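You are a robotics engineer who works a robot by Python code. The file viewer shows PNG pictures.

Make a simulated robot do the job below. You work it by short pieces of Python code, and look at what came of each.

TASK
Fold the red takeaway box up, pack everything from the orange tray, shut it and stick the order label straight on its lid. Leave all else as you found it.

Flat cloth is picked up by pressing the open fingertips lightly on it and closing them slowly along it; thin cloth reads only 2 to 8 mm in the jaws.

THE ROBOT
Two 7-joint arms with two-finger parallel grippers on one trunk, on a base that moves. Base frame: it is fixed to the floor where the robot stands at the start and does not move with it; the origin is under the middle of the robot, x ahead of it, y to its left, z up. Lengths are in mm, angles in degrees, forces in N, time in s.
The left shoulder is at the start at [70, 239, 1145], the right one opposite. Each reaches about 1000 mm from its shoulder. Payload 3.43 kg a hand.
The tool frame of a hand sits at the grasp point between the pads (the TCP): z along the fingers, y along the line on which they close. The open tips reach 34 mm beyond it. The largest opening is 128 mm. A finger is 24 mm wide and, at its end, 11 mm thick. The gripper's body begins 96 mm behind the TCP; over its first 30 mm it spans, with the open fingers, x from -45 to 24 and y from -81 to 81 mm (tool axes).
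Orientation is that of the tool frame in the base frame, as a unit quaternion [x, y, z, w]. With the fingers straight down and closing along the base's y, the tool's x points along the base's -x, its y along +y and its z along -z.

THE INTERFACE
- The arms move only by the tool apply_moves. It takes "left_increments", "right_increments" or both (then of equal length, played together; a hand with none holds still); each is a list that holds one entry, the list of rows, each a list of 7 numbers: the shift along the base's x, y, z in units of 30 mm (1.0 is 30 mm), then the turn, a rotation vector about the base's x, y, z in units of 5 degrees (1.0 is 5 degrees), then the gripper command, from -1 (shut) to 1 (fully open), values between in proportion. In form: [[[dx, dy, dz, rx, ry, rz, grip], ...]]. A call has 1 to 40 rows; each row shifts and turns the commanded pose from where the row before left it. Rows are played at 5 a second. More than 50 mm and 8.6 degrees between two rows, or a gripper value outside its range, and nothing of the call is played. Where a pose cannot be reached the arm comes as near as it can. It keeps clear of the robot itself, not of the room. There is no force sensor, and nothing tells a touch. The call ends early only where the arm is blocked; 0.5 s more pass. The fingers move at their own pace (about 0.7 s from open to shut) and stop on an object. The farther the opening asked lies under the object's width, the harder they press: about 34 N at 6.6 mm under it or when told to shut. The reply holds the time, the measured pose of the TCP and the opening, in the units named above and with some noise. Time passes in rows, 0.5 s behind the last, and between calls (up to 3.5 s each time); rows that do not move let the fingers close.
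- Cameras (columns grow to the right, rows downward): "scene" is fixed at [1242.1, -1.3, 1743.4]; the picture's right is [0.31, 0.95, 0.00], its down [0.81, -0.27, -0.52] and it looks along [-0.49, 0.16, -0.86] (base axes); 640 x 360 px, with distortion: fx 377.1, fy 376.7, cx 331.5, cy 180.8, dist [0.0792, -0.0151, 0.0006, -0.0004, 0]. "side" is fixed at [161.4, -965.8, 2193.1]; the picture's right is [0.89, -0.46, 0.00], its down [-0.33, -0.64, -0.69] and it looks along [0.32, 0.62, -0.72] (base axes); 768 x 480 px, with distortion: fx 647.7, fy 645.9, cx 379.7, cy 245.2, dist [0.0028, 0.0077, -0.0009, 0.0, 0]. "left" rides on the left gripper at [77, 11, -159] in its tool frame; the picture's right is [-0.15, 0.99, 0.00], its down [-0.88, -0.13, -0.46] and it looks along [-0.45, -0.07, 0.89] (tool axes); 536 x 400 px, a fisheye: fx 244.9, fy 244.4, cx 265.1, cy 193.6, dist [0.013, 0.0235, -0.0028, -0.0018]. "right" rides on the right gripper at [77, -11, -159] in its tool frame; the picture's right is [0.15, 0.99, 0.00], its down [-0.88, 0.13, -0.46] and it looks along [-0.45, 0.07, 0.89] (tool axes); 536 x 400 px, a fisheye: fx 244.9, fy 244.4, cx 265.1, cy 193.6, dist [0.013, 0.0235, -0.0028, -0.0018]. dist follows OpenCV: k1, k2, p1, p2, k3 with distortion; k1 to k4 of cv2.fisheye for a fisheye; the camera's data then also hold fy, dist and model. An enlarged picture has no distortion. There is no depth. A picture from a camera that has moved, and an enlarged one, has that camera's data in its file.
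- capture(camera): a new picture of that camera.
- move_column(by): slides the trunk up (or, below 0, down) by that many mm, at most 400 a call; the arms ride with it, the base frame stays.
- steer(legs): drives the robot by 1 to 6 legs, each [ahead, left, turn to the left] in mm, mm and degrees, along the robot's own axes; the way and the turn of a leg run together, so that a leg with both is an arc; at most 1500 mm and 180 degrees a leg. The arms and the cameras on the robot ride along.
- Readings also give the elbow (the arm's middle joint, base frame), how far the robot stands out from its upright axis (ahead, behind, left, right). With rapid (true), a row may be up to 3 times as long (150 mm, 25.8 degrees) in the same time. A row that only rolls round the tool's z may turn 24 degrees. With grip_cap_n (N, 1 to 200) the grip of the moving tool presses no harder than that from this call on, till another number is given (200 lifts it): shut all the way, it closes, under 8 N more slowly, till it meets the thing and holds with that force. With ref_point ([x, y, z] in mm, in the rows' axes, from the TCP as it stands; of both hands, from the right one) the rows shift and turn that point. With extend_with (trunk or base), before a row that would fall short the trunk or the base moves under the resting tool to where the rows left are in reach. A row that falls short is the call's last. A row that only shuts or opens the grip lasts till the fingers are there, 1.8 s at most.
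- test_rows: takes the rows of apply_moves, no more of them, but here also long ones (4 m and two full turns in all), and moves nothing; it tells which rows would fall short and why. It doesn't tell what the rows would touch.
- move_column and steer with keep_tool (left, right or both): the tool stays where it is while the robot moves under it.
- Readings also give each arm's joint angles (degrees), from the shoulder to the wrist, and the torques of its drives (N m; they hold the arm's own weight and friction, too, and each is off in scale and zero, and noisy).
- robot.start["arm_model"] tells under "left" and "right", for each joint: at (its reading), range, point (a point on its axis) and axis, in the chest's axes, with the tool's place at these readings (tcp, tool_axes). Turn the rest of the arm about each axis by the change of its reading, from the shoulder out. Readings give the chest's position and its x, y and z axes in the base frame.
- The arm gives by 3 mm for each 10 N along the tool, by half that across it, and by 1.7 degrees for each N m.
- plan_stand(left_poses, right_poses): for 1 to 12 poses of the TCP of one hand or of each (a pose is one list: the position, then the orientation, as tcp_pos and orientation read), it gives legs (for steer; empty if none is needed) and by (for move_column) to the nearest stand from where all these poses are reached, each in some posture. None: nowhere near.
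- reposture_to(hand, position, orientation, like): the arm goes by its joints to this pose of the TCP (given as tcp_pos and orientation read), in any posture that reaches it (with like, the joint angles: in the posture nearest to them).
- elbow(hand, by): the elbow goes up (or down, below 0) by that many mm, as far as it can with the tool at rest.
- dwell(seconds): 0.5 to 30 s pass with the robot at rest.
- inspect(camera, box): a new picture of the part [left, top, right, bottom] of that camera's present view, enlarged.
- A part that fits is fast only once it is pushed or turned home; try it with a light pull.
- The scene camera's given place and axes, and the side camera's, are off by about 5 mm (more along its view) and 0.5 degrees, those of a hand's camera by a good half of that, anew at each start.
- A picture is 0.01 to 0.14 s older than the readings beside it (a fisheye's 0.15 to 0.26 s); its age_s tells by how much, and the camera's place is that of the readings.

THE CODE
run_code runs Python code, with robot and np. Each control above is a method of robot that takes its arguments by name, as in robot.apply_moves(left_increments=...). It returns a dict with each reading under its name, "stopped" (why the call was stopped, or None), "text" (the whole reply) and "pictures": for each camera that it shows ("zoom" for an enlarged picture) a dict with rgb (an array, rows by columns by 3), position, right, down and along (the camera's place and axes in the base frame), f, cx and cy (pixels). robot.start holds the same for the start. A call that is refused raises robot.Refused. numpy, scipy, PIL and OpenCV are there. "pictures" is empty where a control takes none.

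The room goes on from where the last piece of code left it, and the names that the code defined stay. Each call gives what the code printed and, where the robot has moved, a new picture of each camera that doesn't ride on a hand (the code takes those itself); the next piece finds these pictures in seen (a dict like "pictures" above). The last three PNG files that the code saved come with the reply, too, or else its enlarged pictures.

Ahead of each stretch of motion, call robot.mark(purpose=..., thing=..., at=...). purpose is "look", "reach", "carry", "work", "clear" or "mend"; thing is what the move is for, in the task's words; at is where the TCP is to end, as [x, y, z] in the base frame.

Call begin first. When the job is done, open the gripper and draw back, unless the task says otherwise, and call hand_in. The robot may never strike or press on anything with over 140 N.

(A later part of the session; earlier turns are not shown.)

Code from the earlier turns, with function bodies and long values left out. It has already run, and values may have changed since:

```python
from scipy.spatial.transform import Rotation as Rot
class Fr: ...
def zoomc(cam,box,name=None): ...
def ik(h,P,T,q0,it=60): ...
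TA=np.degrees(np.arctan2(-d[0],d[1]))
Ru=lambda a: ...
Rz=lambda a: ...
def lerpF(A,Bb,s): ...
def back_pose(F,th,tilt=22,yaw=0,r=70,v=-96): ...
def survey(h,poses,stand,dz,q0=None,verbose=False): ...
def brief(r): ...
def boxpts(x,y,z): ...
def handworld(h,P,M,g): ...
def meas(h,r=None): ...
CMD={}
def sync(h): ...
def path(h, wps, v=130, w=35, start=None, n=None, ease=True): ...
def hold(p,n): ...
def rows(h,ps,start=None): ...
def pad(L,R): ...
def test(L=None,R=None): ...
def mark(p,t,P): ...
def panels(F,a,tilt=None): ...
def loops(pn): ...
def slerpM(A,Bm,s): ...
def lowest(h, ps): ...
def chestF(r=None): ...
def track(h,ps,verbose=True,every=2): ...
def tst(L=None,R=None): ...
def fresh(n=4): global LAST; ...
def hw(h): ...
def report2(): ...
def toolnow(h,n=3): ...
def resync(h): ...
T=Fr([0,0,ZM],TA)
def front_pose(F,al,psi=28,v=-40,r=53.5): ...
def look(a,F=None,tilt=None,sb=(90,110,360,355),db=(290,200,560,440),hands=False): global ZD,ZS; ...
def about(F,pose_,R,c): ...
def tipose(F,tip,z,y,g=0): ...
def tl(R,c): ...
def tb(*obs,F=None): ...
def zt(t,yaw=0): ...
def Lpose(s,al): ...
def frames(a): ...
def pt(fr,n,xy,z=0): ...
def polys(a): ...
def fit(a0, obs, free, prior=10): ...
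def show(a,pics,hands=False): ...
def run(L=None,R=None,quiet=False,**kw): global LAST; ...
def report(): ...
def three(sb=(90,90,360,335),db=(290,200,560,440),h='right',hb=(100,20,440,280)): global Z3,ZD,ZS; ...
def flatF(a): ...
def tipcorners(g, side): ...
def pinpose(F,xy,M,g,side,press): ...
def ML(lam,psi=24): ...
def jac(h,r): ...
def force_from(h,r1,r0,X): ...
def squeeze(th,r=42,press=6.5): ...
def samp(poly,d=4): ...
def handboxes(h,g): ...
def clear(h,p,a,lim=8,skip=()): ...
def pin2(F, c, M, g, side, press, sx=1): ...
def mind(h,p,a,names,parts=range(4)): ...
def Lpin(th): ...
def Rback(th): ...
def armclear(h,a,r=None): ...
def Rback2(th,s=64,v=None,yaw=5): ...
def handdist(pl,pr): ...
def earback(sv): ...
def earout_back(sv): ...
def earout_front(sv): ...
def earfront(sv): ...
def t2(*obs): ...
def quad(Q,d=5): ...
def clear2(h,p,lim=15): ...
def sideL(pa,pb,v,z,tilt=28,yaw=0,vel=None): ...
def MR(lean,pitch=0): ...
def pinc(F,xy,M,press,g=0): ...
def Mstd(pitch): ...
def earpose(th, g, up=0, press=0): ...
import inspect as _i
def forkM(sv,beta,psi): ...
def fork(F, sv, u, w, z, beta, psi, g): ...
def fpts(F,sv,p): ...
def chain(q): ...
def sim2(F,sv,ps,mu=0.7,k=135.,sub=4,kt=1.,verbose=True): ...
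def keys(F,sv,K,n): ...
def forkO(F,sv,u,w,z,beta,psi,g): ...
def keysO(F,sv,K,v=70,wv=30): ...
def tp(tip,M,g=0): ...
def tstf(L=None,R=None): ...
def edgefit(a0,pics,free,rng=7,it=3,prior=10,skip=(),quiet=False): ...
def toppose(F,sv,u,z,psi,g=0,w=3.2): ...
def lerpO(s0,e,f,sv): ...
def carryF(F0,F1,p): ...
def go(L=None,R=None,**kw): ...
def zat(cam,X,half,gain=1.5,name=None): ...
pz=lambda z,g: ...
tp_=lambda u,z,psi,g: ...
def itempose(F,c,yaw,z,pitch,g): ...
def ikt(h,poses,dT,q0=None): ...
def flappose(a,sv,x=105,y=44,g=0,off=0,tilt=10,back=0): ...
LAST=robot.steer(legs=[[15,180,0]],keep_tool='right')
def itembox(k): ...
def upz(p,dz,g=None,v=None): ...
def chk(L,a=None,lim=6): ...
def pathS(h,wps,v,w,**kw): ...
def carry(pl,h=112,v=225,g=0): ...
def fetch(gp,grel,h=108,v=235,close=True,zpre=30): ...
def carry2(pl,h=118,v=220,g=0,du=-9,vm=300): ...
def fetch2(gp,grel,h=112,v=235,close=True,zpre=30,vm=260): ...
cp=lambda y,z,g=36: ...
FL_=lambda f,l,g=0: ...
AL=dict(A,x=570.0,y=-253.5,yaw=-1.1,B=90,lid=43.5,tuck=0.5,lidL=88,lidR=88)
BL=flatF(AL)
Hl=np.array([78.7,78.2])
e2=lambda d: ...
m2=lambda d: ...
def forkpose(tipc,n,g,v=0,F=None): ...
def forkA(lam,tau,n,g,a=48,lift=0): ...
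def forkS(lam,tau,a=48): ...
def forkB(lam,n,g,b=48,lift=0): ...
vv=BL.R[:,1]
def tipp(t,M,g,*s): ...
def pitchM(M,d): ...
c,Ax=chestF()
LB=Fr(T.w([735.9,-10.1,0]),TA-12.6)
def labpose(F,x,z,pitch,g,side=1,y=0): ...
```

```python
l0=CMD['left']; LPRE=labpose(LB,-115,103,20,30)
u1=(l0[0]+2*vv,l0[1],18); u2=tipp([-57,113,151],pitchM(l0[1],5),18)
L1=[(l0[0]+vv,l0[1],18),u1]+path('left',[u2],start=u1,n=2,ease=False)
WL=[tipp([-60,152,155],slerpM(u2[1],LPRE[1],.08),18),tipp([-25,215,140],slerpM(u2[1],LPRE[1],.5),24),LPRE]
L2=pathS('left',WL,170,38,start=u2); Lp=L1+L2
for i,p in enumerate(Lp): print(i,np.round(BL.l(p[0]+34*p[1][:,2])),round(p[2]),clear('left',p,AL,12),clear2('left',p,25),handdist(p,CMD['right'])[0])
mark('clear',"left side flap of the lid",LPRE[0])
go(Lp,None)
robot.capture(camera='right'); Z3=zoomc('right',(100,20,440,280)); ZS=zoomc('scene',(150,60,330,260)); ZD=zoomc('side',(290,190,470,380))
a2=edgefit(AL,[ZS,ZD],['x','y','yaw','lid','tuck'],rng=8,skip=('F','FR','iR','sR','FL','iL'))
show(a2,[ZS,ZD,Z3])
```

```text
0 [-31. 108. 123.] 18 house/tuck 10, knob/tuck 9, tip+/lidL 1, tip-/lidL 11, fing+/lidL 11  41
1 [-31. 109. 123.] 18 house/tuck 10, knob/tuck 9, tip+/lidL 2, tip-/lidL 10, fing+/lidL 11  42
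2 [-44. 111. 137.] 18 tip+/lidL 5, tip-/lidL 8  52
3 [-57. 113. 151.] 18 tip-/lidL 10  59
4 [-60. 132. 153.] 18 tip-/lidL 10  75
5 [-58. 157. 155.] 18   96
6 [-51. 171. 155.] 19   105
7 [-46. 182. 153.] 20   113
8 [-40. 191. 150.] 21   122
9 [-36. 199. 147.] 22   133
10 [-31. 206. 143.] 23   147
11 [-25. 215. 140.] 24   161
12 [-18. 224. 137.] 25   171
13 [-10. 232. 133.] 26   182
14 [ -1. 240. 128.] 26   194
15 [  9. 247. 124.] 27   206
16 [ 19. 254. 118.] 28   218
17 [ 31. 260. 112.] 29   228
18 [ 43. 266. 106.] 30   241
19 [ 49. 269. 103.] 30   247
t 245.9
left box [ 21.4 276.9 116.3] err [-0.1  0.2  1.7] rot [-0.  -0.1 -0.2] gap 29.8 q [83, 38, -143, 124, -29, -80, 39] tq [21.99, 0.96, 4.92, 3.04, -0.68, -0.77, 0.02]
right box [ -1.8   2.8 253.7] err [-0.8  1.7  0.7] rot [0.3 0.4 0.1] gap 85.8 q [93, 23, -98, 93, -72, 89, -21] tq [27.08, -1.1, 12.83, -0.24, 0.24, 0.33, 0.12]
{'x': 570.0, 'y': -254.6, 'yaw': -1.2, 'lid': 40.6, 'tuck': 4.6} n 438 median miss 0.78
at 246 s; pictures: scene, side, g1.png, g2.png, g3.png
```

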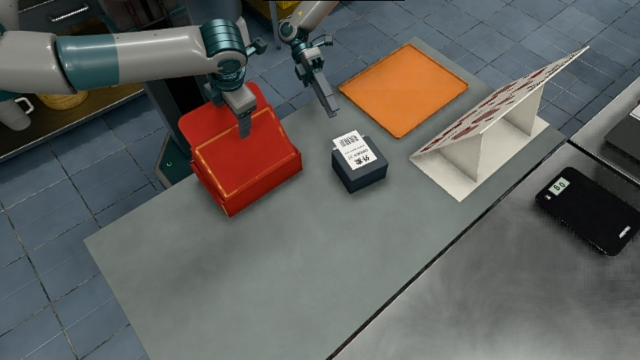

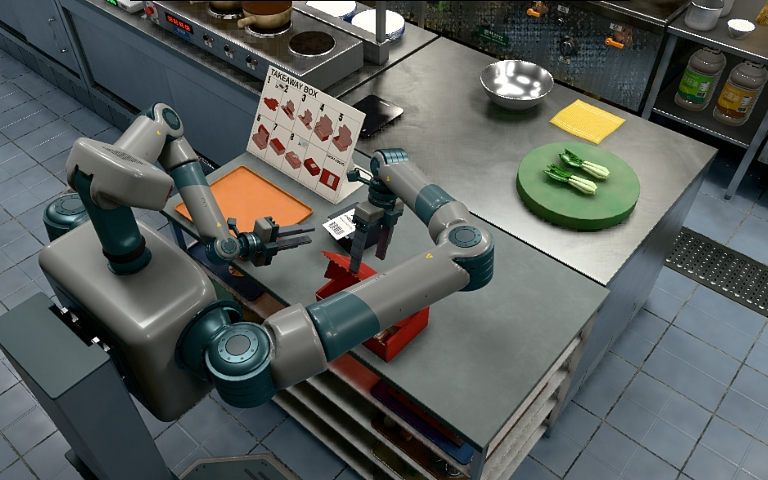

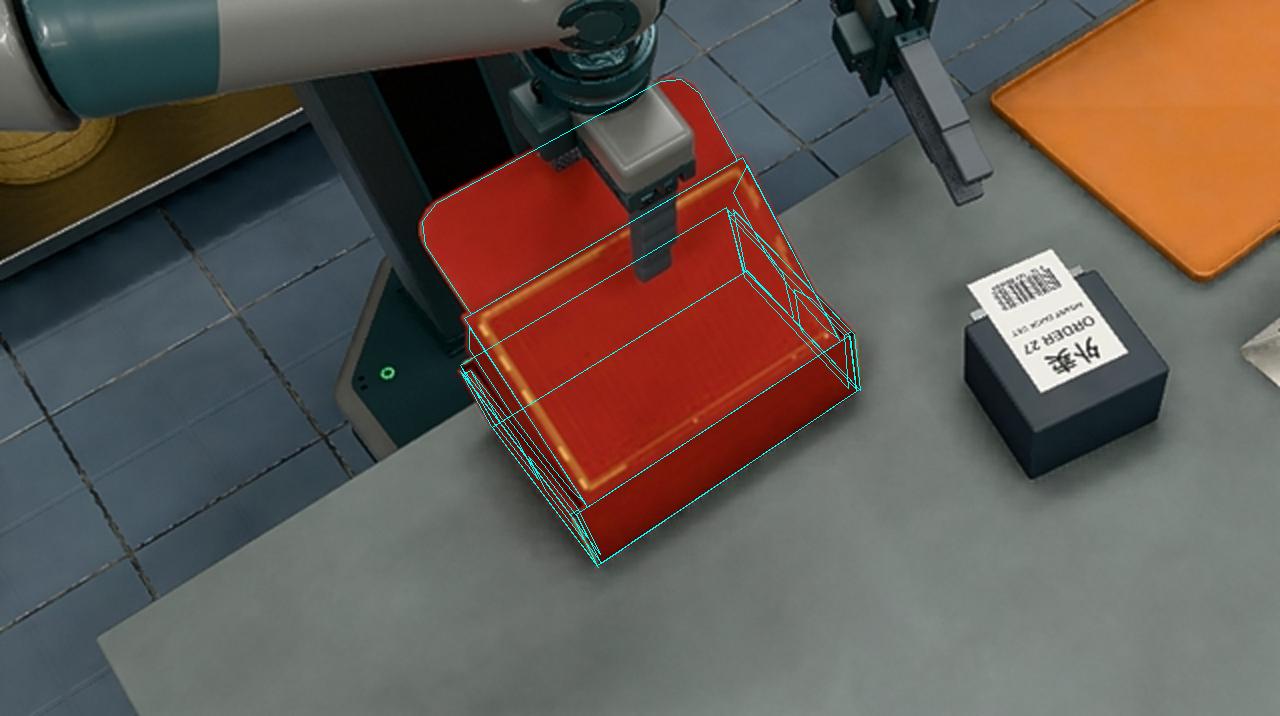

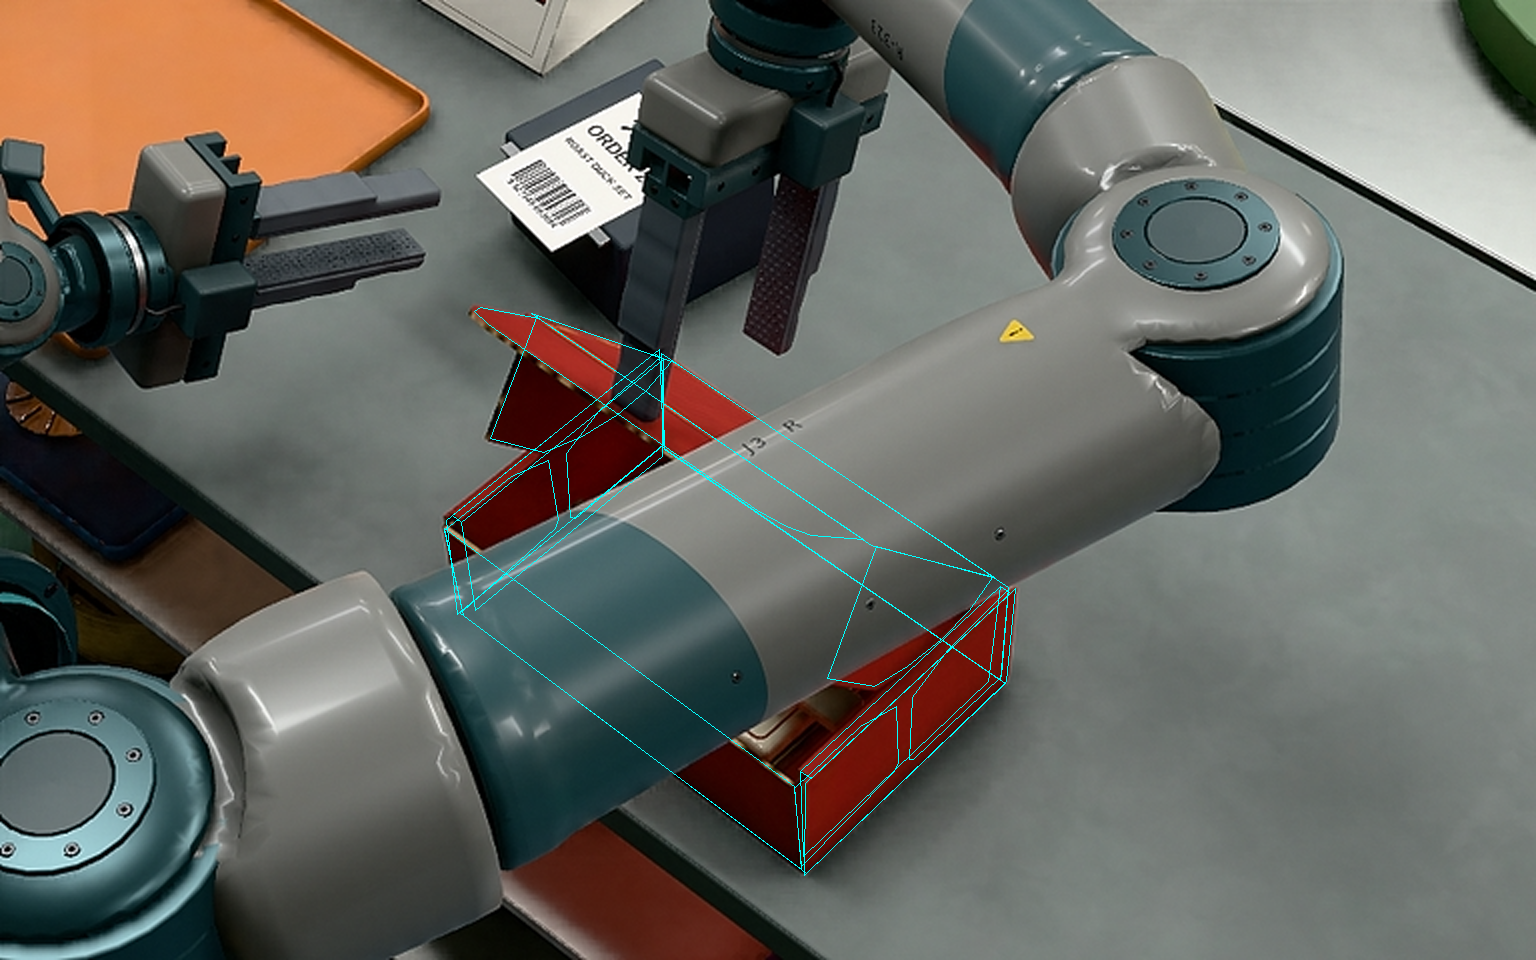

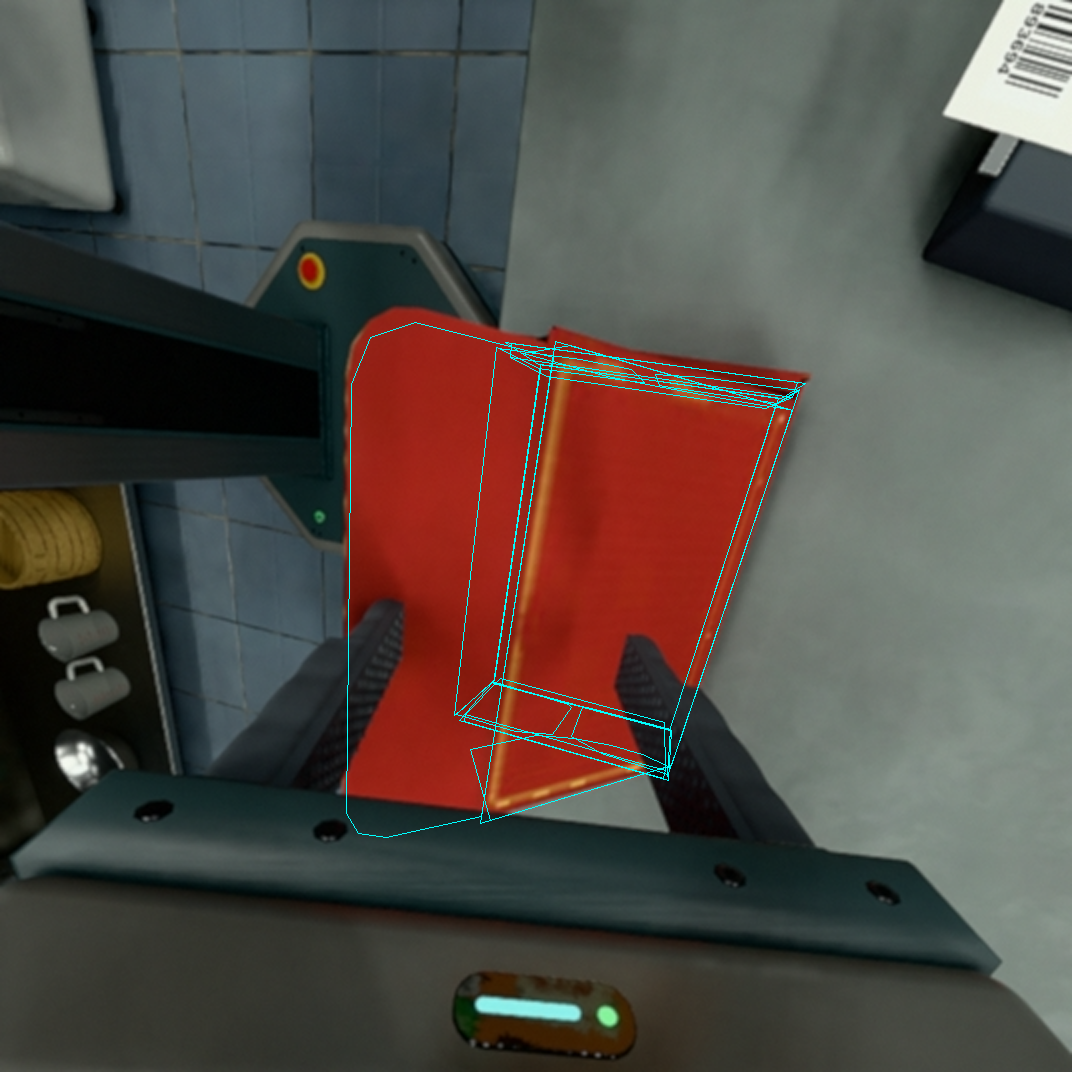

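```python
WA=[forkA(48.5-(t-5)*4.5/50,t,16.5,86) for t in(12,20,30,40,48,55)]
Rp=path('right',WA,v=40,w=30)
mark('work',"front tuck of the lid, folded in",Rp[-1][0])
go(None,Rp)
def lidlook(a,free=('x','y','yaw','lid','tuck'),rng=8):
    global ZS,ZD,Z3
    robot.capture(camera='right'); Z3=zoomc('right',(100,20,440,280)); ZS=zoomc('scene',(150,60,330,260)); ZD=zoomc('side',(290,190,470,380))
    b=edgefit(a,[ZS,ZD],list(free),rng=rng,skip=('F','FR','iR','sR','FL','iL')); show(b,[ZS,ZD,Z3]); return b
a2=lidlook(dict(a2,lid=46,tuck=55))
```

```text
t 248.0
left box [ 21.1 276.9 116.1] err [-0.3  0.2  1.5] rot [-0.  -0.1 -0.2] gap 29.8 q [82, 38, -143, 123, -29, -80, 39] tq [22.67, 1.05, 4.77, 2.93, -0.69, -0.68, 0.08]
right box [-28.4   3.4 200.2] err [-0.5  2.   1.9] rot [0.1 0.6 0. ] gap 85.7 q [89, 24, -100, 97, -76, 84, -17] tq [26.26, -1.02, 11.77, -0.49, -0.15, 0.08, 0.04]
{'x': 570.0, 'y': -254.7, 'yaw': -1.1, 'lid': 56.4, 'tuck': 7.1} n 399 median miss 0.80
at 248 s; pictures: scene, side, g1.png, g2.png, g3.png
```

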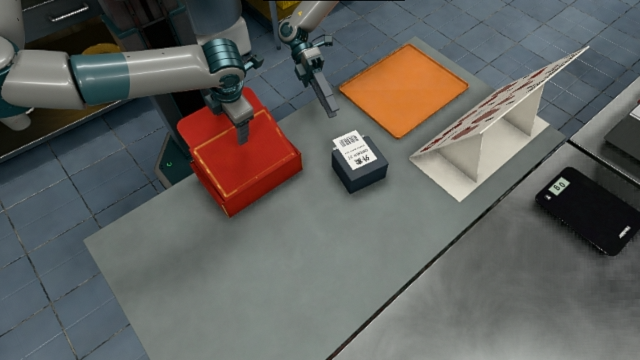

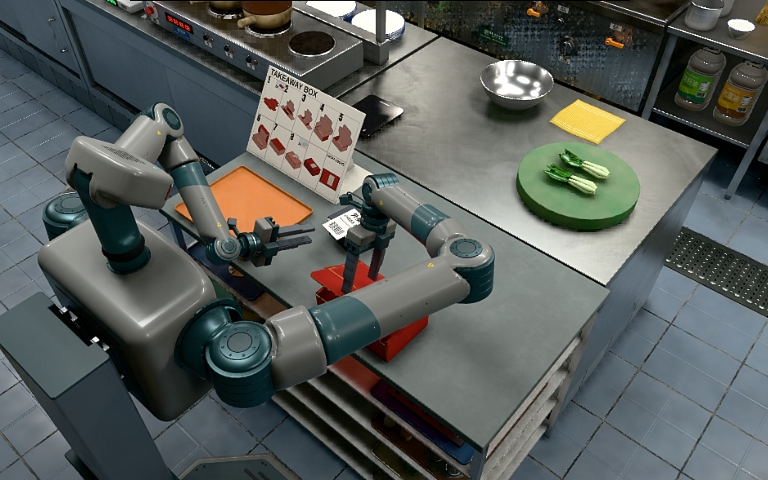

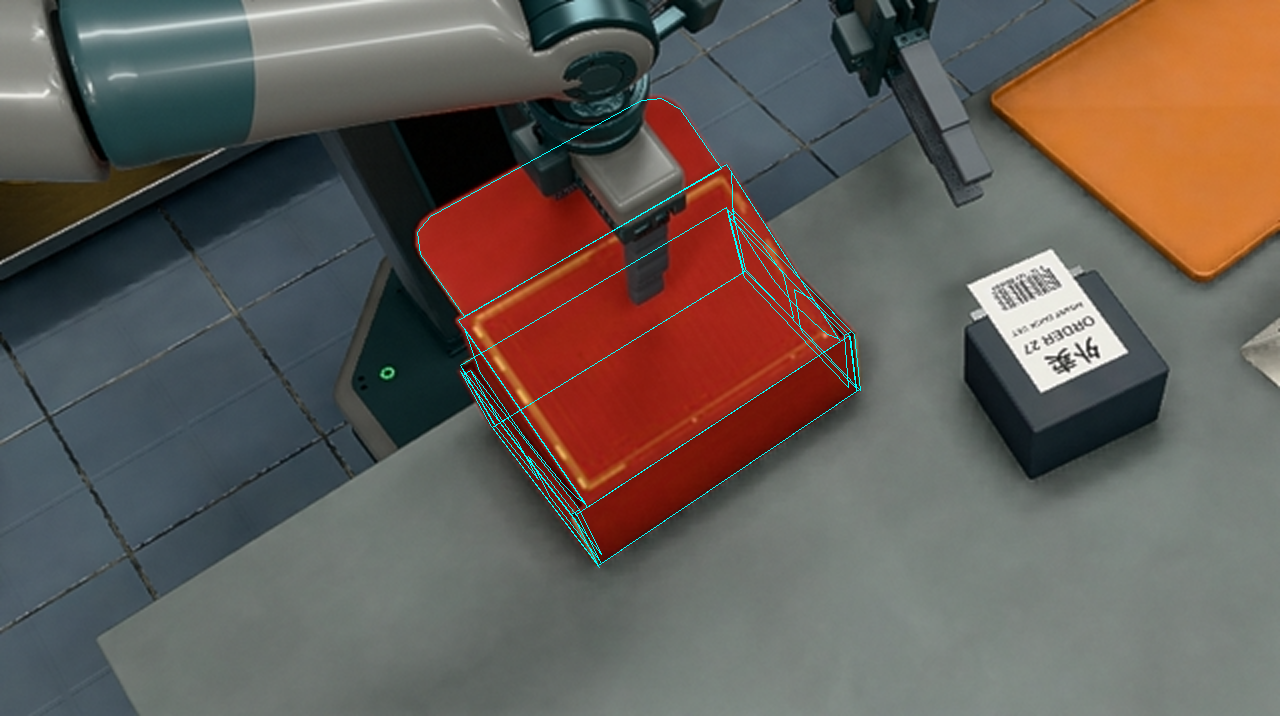

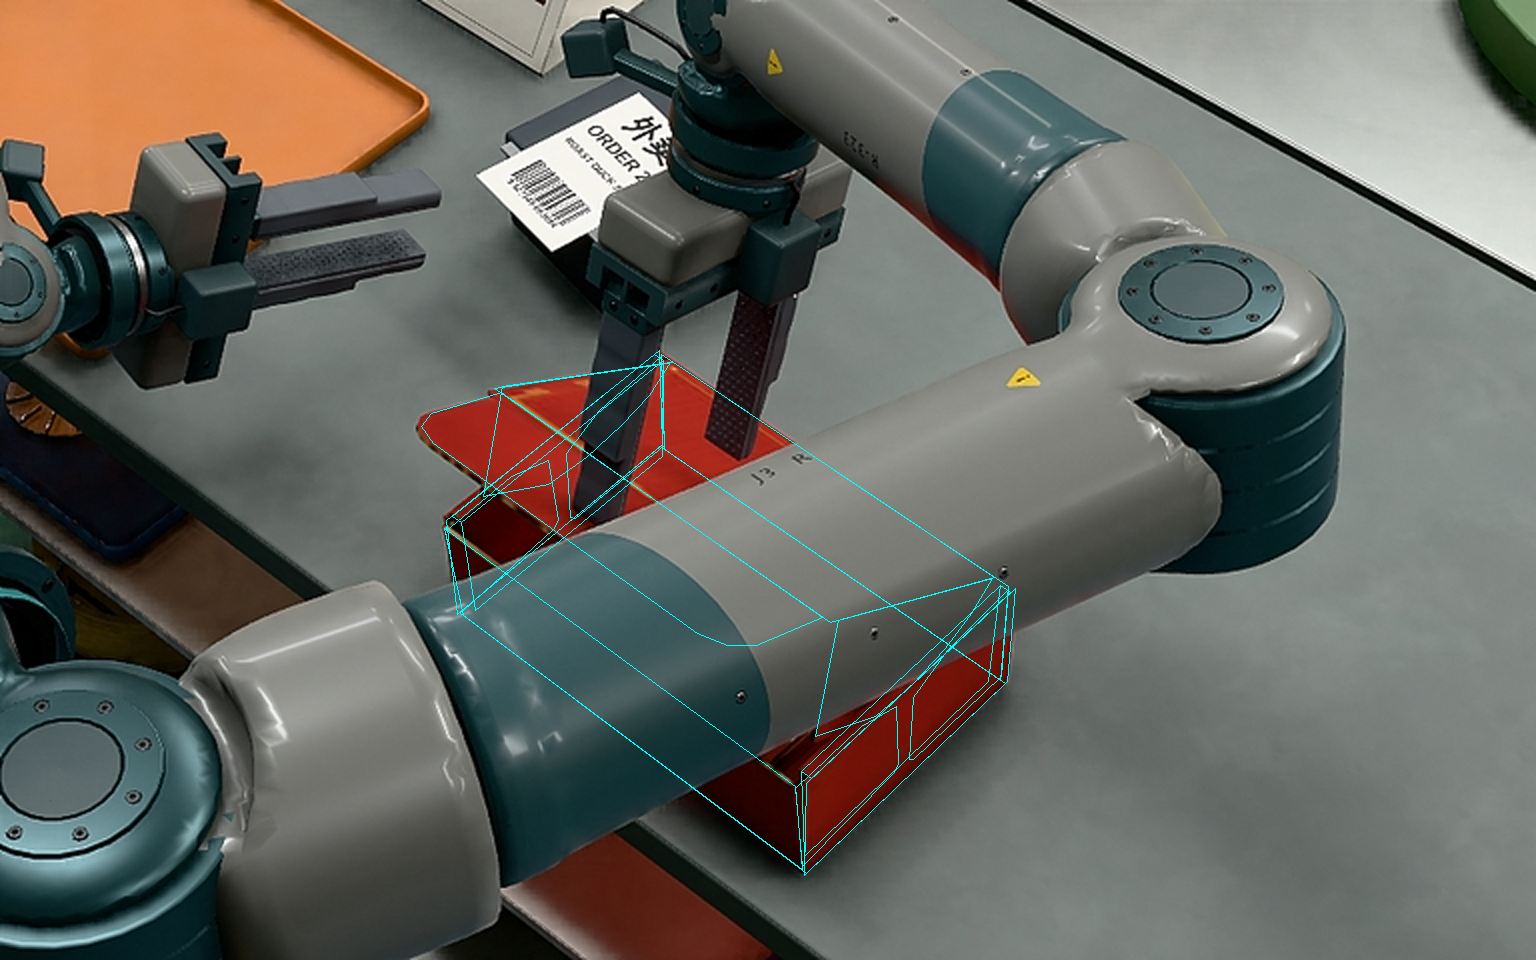

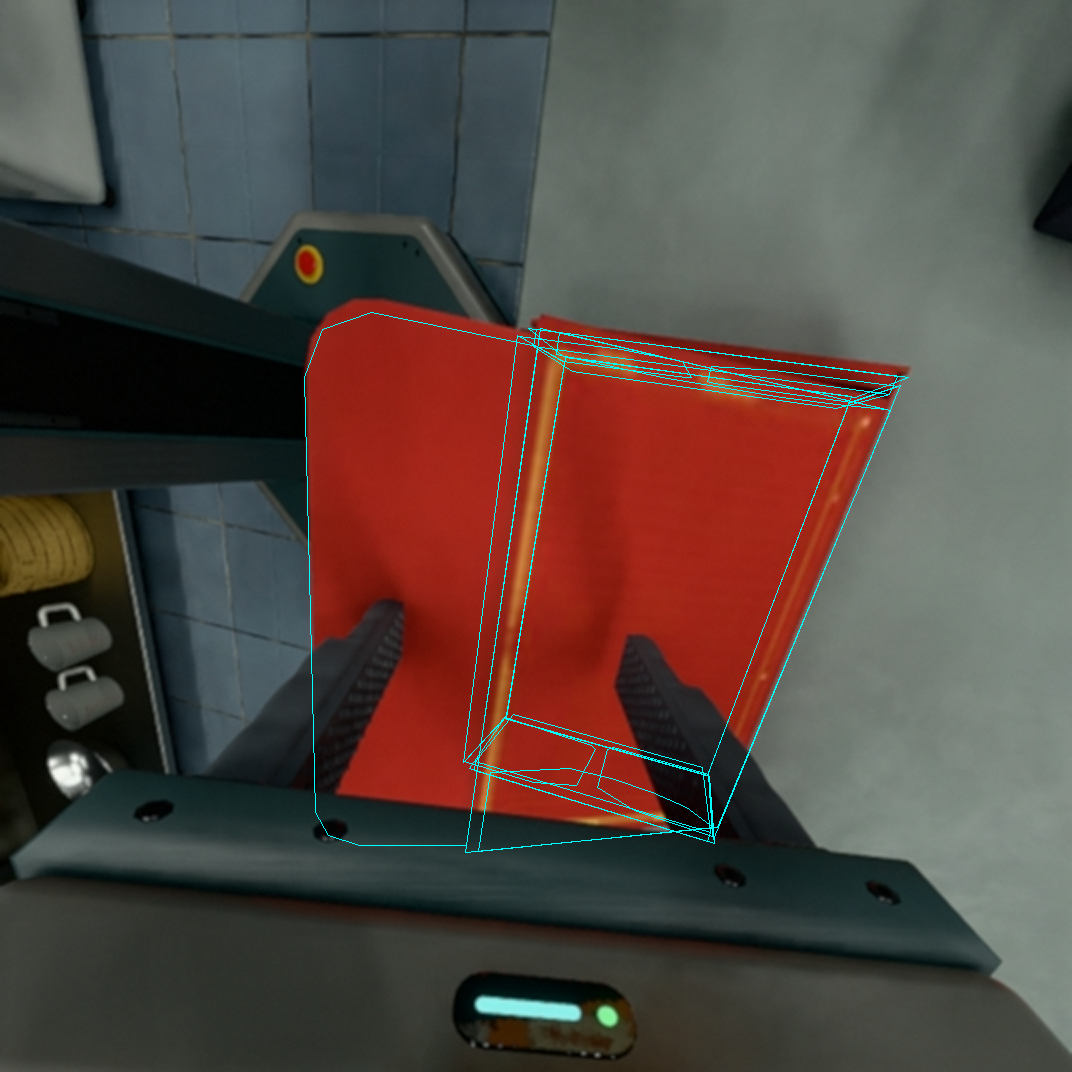

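```python
LAM=33.8
def tuckpose(lam,tau,g,a=47,v=82,diag=0,off=0):
    t=lam-tau; C=Hl+154.8*e2(lam); P=C+a*e2(t)+off*m2(t); E=np.array([e2(t)[0],0,e2(t)[1]]); d=np.radians(diag); V=np.array([0,1.,0])
    z=-V*np.cos(d)-E*np.sin(d); x=-E*np.cos(d)+V*np.sin(d); M=BL.R@np.stack([x,np.cross(z,x),z],1)
    return (BL.w([P[0],v,P[1]])-34*M[:,2],M,g)
def forkS2(lam,tau,lift=0,a=48):
    h=np.radians(tau/2); return forkA(lam,tau,lam-tau/2,2*a*np.cos(h)+2*(1.4+lift)*np.sin(h),a,lift)
for dg in(0,8):
    print(dg)
    ikt('left',[('pre',tuckpose(LAM,7,30,v=135,diag=dg))]+[(str(t),tuckpose(LAM,t,0,diag=dg)) for t in(7,35,60,86)]+[('out',tuckpose(LAM,86,12,v=140,diag=dg))],[0,0,0])
AL.update(lid=90-LAM,tuck=7,lidL=87,lidR=87)
for t in(7,20,40,60,75,86):
    a=dict(AL,tuck=t); print(t,clear('left',tuckpose(LAM,t,2.8),a,30,skip=('tuck',)),'|',clear('right',forkS2(LAM,t,3),a,8),handdist(tuckpose(LAM,t,2.8),forkS2(LAM,t,3)))
print(clear('left',tuckpose(LAM,86,13,off=2),dict(AL,tuck=86),12))
```

```text
0
  left pre [82, 46, -134, 104, -142, -50, 136] err 0 margin 13
  left 7 [80, 41, -132, 105, -136, -45, 132] err 0 margin 15
  left 35 [75, 42, -128, 103, -140, -44, 105] err 0 margin 19
  left 60 [73, 41, -127, 100, -141, -45, 81] err 0 margin 20
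  left 86 [72, 39, -127, 95, -142, -48, 56] err 0 margin 20
  left out [72, 44, -128, 93, -147, -53, 60] err 0 margin 17
8
  left pre [80, 51, -130, 111, -136, -38, 130] err 0 margin 17
  left 7 [77, 46, -126, 113, -129, -32, 123] err 0 margin 21
  left 35 [69, 46, -121, 109, -133, -36, 95] err 0 margin 26
  left 60 [65, 44, -120, 103, -136, -43, 73] err 0 margin 27
  left 86 [64, 40, -121, 94, -139, -51, 51] err 0 margin 25
  left out [65, 45, -123, 93, -144, -56, 55] err 0 margin 20
7  | tip+/lid 3, tip-/tuck 3 (70, 'tip+', 'tip-')
20  | tip+/lid 3, tip-/tuck 3 (70, 'tip+', 'tip-')
40  | tip+/lid 3, tip-/tuck 3 (70, 'tip+', 'tip-')
60 tip-/lidL 24, fing-/lidL 21 | tip+/lid 3, tip-/tuck 3 (70, 'tip+', 'tip-')
75 tip+/lidL 26, tip-/lidL 15, fing+/lidL 27, fing-/lidL 13 | tip+/lid 3, tip-/tuck 3 (70, 'tip+', 'tip-')
86 fing-/F 29, fing-/FL 29, tip+/lidL 20, tip-/lidL 8, fing+/lidL 22, fing-/lidL 9, fing-/oL 27, fing-/sL 27, fing-/iL 27 | tip+/lid 3, tip-/tuck 3 (70, 'tip+', 'tip-')
tip+/tuck 7, tip-/tuck 3, tip-/lidL 5, fing-/lidL 9
at 248 s; pictures: none, as the robot has not moved
```

```python
resync('left'); PRE=tuckpose(LAM,7,30,v=128,diag=4,off=0)
mid=tuckpose(LAM,7,30,v=170,diag=4); mid=(mid[0]+BL.R@np.array([18,0,-10.]),slerpM(CMD['left'][1],PRE[1],.82),30)
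Lp=pathS('left',[mid,PRE+(90,)],190,40)
for i,p in enumerate(Lp): 
    c=clear('left',p,AL,25)+clear2('left',p,25)
    if c: print(i,c)
print(len(Lp)); track('left',Lp,every=2)
mark('reach',"front tuck of the lid, its left end",PRE[0])
go(Lp,None)
robot.capture(camera='left'); Z3=zoomc('left',(100,60,440,340)); ZS=zoomc('scene',(150,60,330,260)); ZD=zoomc('side',(290,190,470,380))
show(AL,[ZS,ZD,Z3]); report2()
```

```text
11 tip+/tuck 25, tip-/tuck 25
12
0 [  76.   46. -133.  124.  -32.  -70.   32.] elbow [366.7 530.4 -93.4] wrist [ 365.3  262.7 -300. ] 0 14
2 [  68.   58. -119.  125.  -42.  -45.   30.] elbow [ 293.2  586.8 -107. ] wrist [ 361.5  307.8 -285.5] 0 19
4 [  59.   64. -104.  123.  -58.  -22.   43.] elbow [ 247.7  609.1 -118.6] wrist [ 373.1  340.1 -280.7] 0 21
6 [  59.   64. -103.  118. -118.  -15.  104.] elbow [ 249.3  609.  -116.4] wrist [ 398.7  356.6 -284.7] 0 26
8 [  76.   57. -124.  112. -135.  -32.  127.] elbow [311.2 582.4 -77.8] wrist [ 433.7  354.3 -295.3] 0 23
10 [  80.   50. -130.  109. -139.  -41.  132.] elbow [350.7 552.1 -70.5] wrist [ 456.   331.4 -304.1] 0 17
t 250.9
left box [-89.9 165.5 185.2] err [ 1.1  1.5 -1.4] rot [-0.2  0.1  0. ] gap 29.8 q [83, 48, -134, 109, -137, -44, 131] tq [21.98, 2.03, 5.6, 3.0, 0.26, -1.02, 0.1]
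right box [-30.3   3.5 198.8] err [-2.3  2.1  0.5] rot [ 0.2  0.4 -0. ] gap 85.7 q [89, 24, -100, 98, -76, 84, -17] tq [26.8, -0.03, 12.09, 0.78, 0.24, 0.27, 0.03]
left settled [-90.8 165.8 186.7] err [0.2 1.8 0.2] rot [-0.1  0.1 -0. ]
right settled [-28.9   3.8 198.8] err [-1.   2.5  0.4] rot [ 0.1  0.2 -0. ]
at 251 s; pictures: scene, side, g1.png, g2.png, g3.png
```

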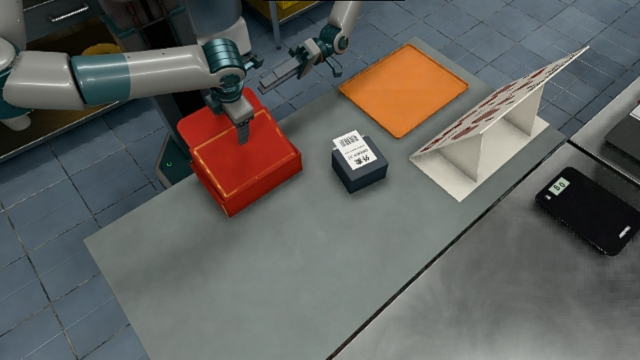

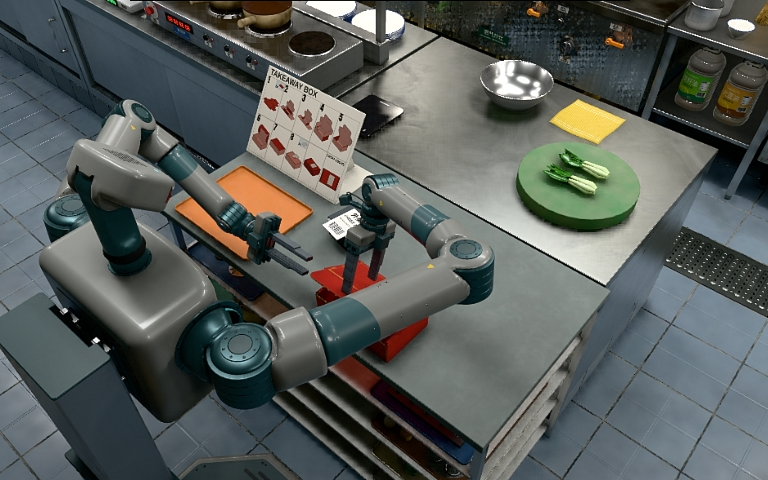

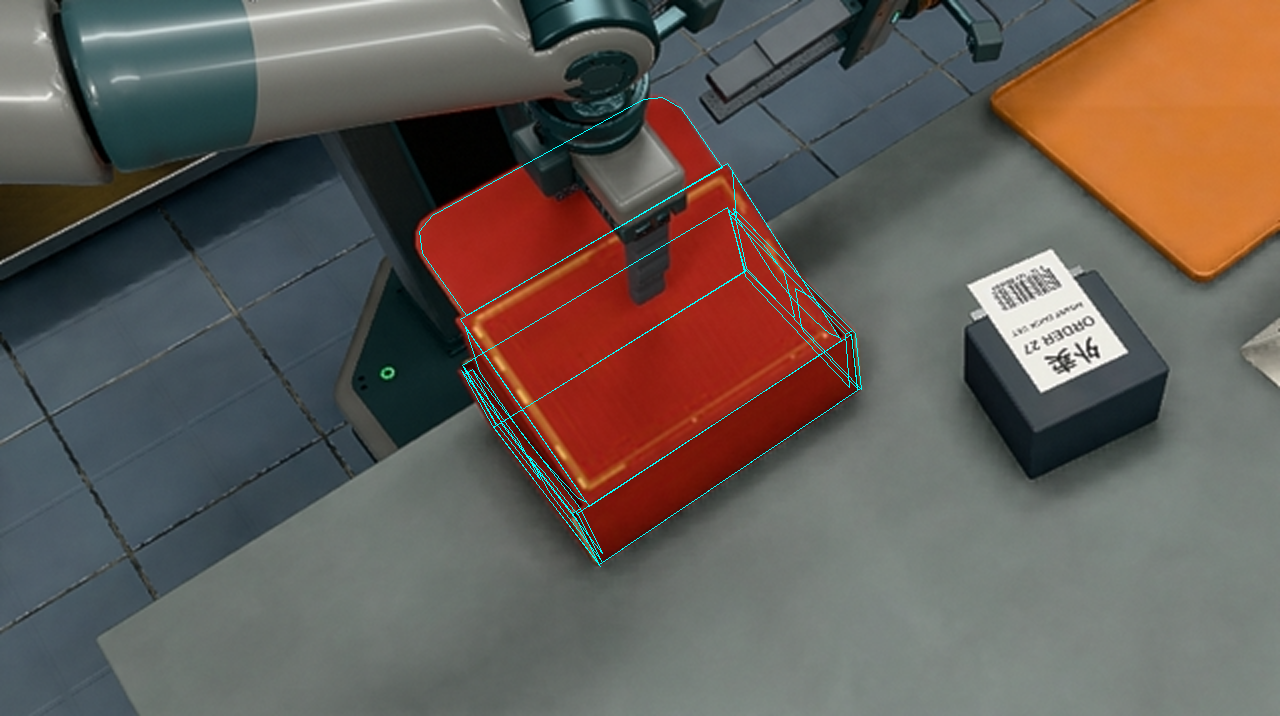

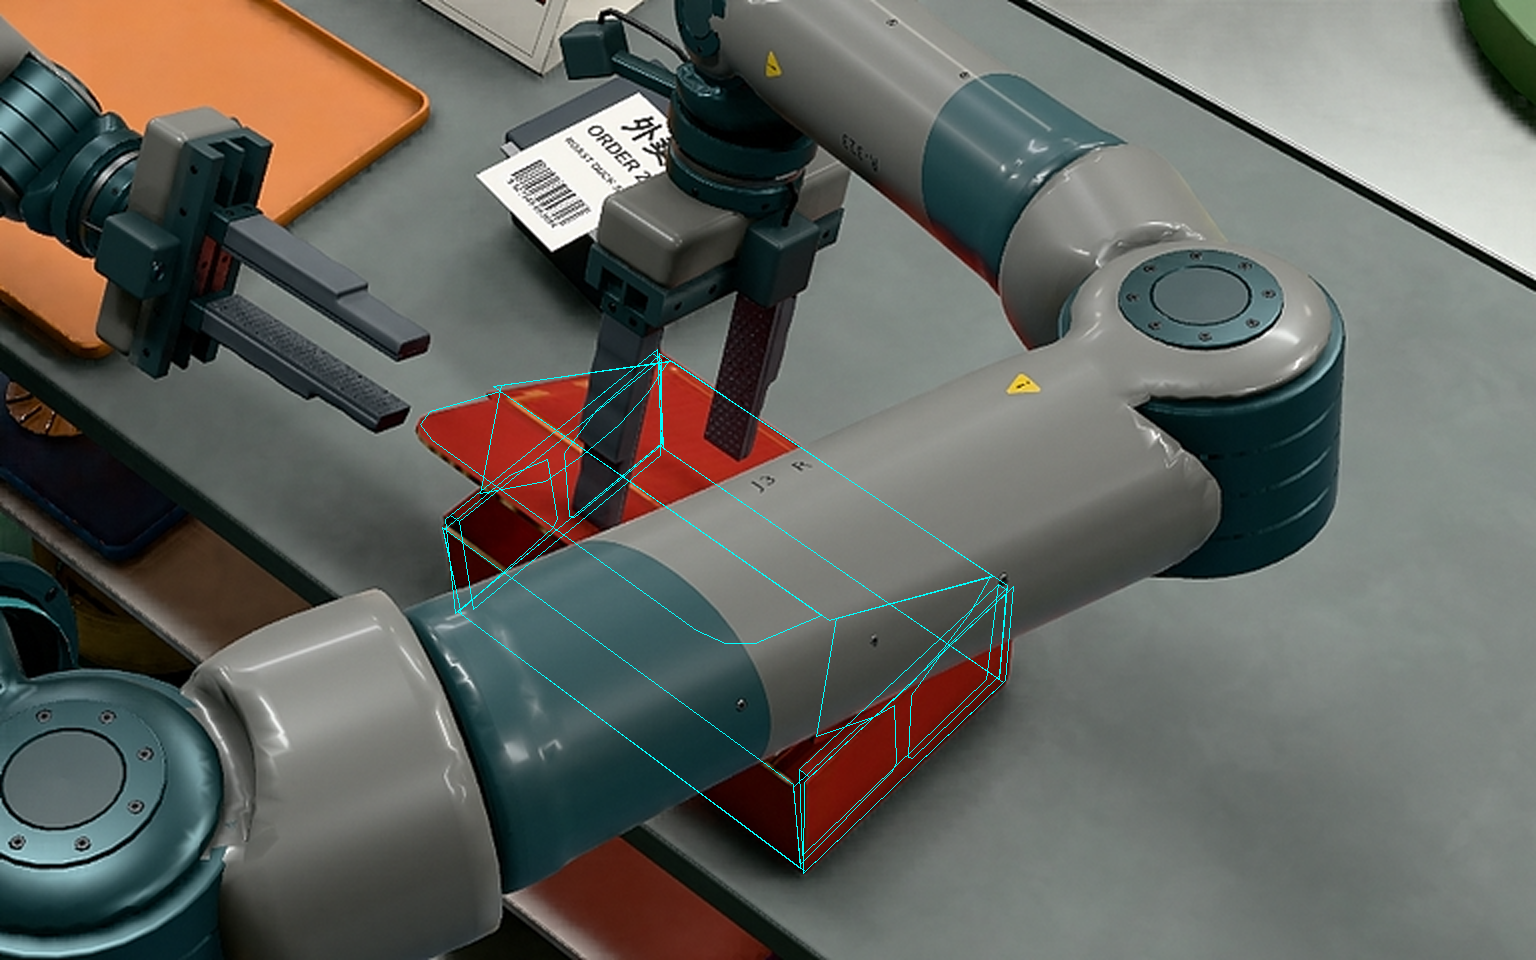

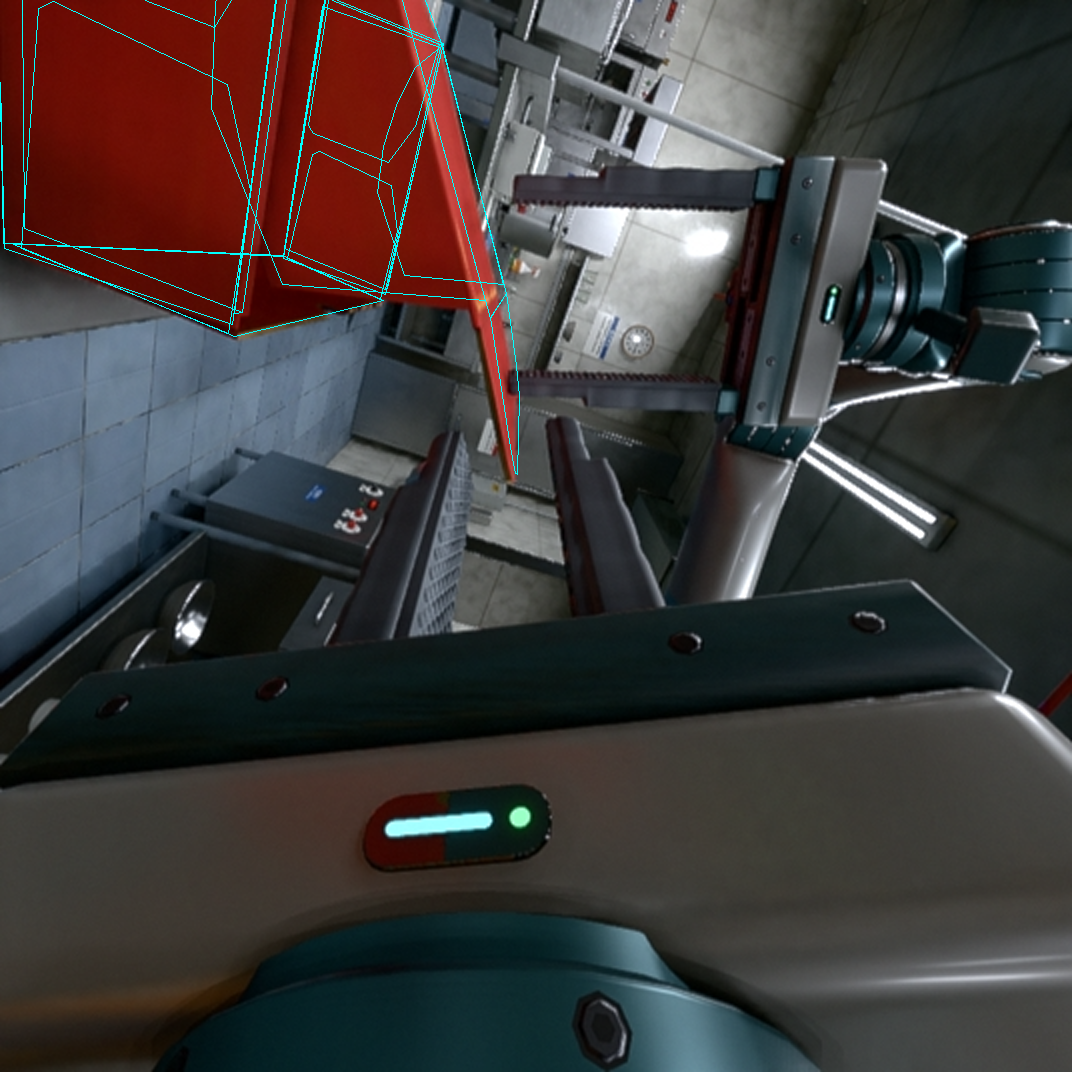

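```python
TK=lambda t,g=0,**k:tuckpose(LAM,t,g,**dict(dict(a=48,v=82,diag=4,off=-0.7),**k))
L1=path('left',[TK(7,16)],v=70,w=30)+[TK(7,0)]*2
mark('reach',"front tuck of the lid, its left end",L1[-1][0]); go(L1,None)
ts=[15,25,37,50,62,74,86]
Lp=path('left',[TK(t) for t in ts],v=60,w=28); n=len(Lp)
tt=[7+np.degrees(Rot.from_matrix(p[1]@TK(7)[1].T).magnitude()) for p in Lp]
rs=CMD['right']; Rp=[]
for t in tt:
    p=forkS2(LAM,max(t,22),2.5); s=min(1,(t-7)/33); s=s*s*(3-2*s)
    Rp.append((rs[0]+s*(p[0]-rs[0]),slerpM(rs[1],p[1],s),86+s*(p[2]-86)))
for t,p in zip(tt,Rp): print(round(t),round(p[2]),clear('right',p,dict(AL,tuck=t),8))
```

```text
t 253.2
left box [-90.8 118.8 184.9] err [ 2.   0.8 -1.5] rot [-0.1  0.5 -0.1] gap 2.0 q [80, 44, -130, 110, -132, -39, 127] tq [26.04, 1.67, 8.43, 3.84, 0.44, -2.19, 0.02]
right box [-28.3   4.  199.9] err [-0.4  2.7  1.6] rot [ 0.2  0.4 -0.1] gap 85.6 q [89, 24, -100, 97, -76, 84, -17] tq [24.91, -0.39, 10.38, 0.66, 0.24, 0.6, -0.05]
10 86 tip-/tuck -2
15 87 tip-/tuck 1
20 89 tip-/tuck 3
25 92 tip-/tuck 5
31 93 tip+/lid 6, tip-/tuck 4
36 93 tip+/lid 3, tip-/tuck 3
41 93 tip+/lid 3, tip-/tuck 3
47 91 tip+/lid 3, tip-/tuck 3
52 90 tip+/lid 3, tip-/tuck 3
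57 88 tip+/lid 3, tip-/tuck 3
62 86 tip+/lid 3, tip-/tuck 3
68 84 tip+/lid 3, tip-/tuck 3
73 82 tip+/lid 3, tip-/tuck 3
78 79 tip+/lid 3, tip-/tuck 3
83 77 tip+/lid 3, tip-/tuck 3
86 76 tip+/lid 3, tip-/tuck 3
at 253 s; pictures: scene, side
```

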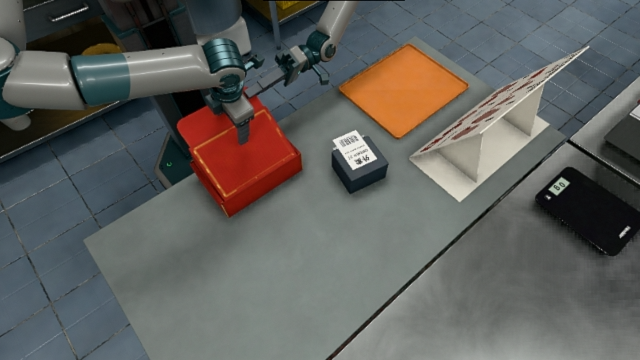

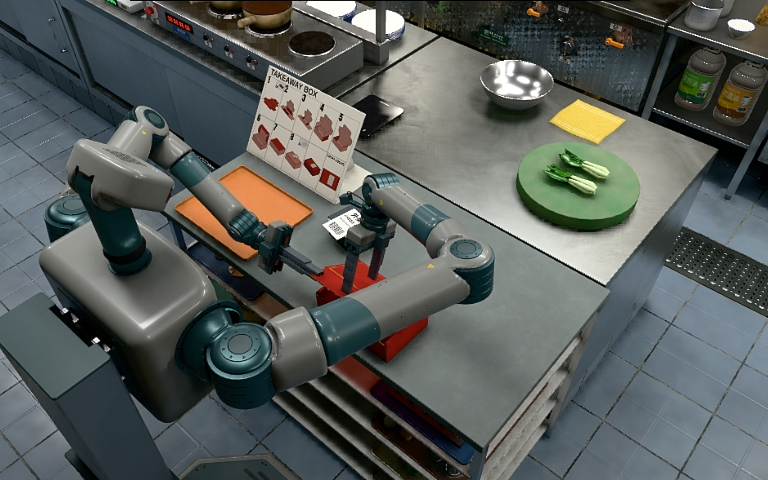

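```python
mark('work',"front tuck of the lid, folded in",Lp[-1][0]); go(Lp,Rp)
AL.update(tuck=86)
robot.capture(camera='left'); Z3=zoomc('left',(100,60,440,340)); ZS=zoomc('scene',(150,60,330,260)); ZD=zoomc('side',(290,190,470,380))
a2=edgefit(AL,[ZS,ZD],['x','y','yaw','lid','tuck'],rng=8,skip=('F','FR','iR','sR','FL','iL'))
show(AL,[ZS,ZD,Z3]); report2()
```

```text
t 258.0
left box [-78.9 117.5 122.8] err [-1.1 -0.3 -1.3] rot [-0.4  0.5 -0.1] gap 2.0 q [63, 42, -115, 96, -149, -45, 60] tq [21.37, 4.91, 6.44, 3.89, -0.05, -1.1, -0.15]
right box [-49.9   2.3 168.5] err [-0.5  0.7  0.1] rot [0.2 0.4 0.1] gap 76.0 q [91, 26, -107, 120, -107, 76, 8] tq [24.79, -0.25, 12.07, 0.97, -0.12, 0.16, 0.06]
{'x': 568.8, 'y': -254.8, 'yaw': -1.2, 'lid': 51.5, 'tuck': 87.0} n 427 median miss 0.73
left settled [-79.6 118.5 123.8] err [-1.8  0.7 -0.2] rot [-0.3  0.4  0.1]
right settled [-49.4   2.7 167.6] err [-0.1  1.1 -0.7] rot [ 0.2  0.3 -0.1]
at 258 s; pictures: scene, side, g1.png, g2.png, g3.png
```

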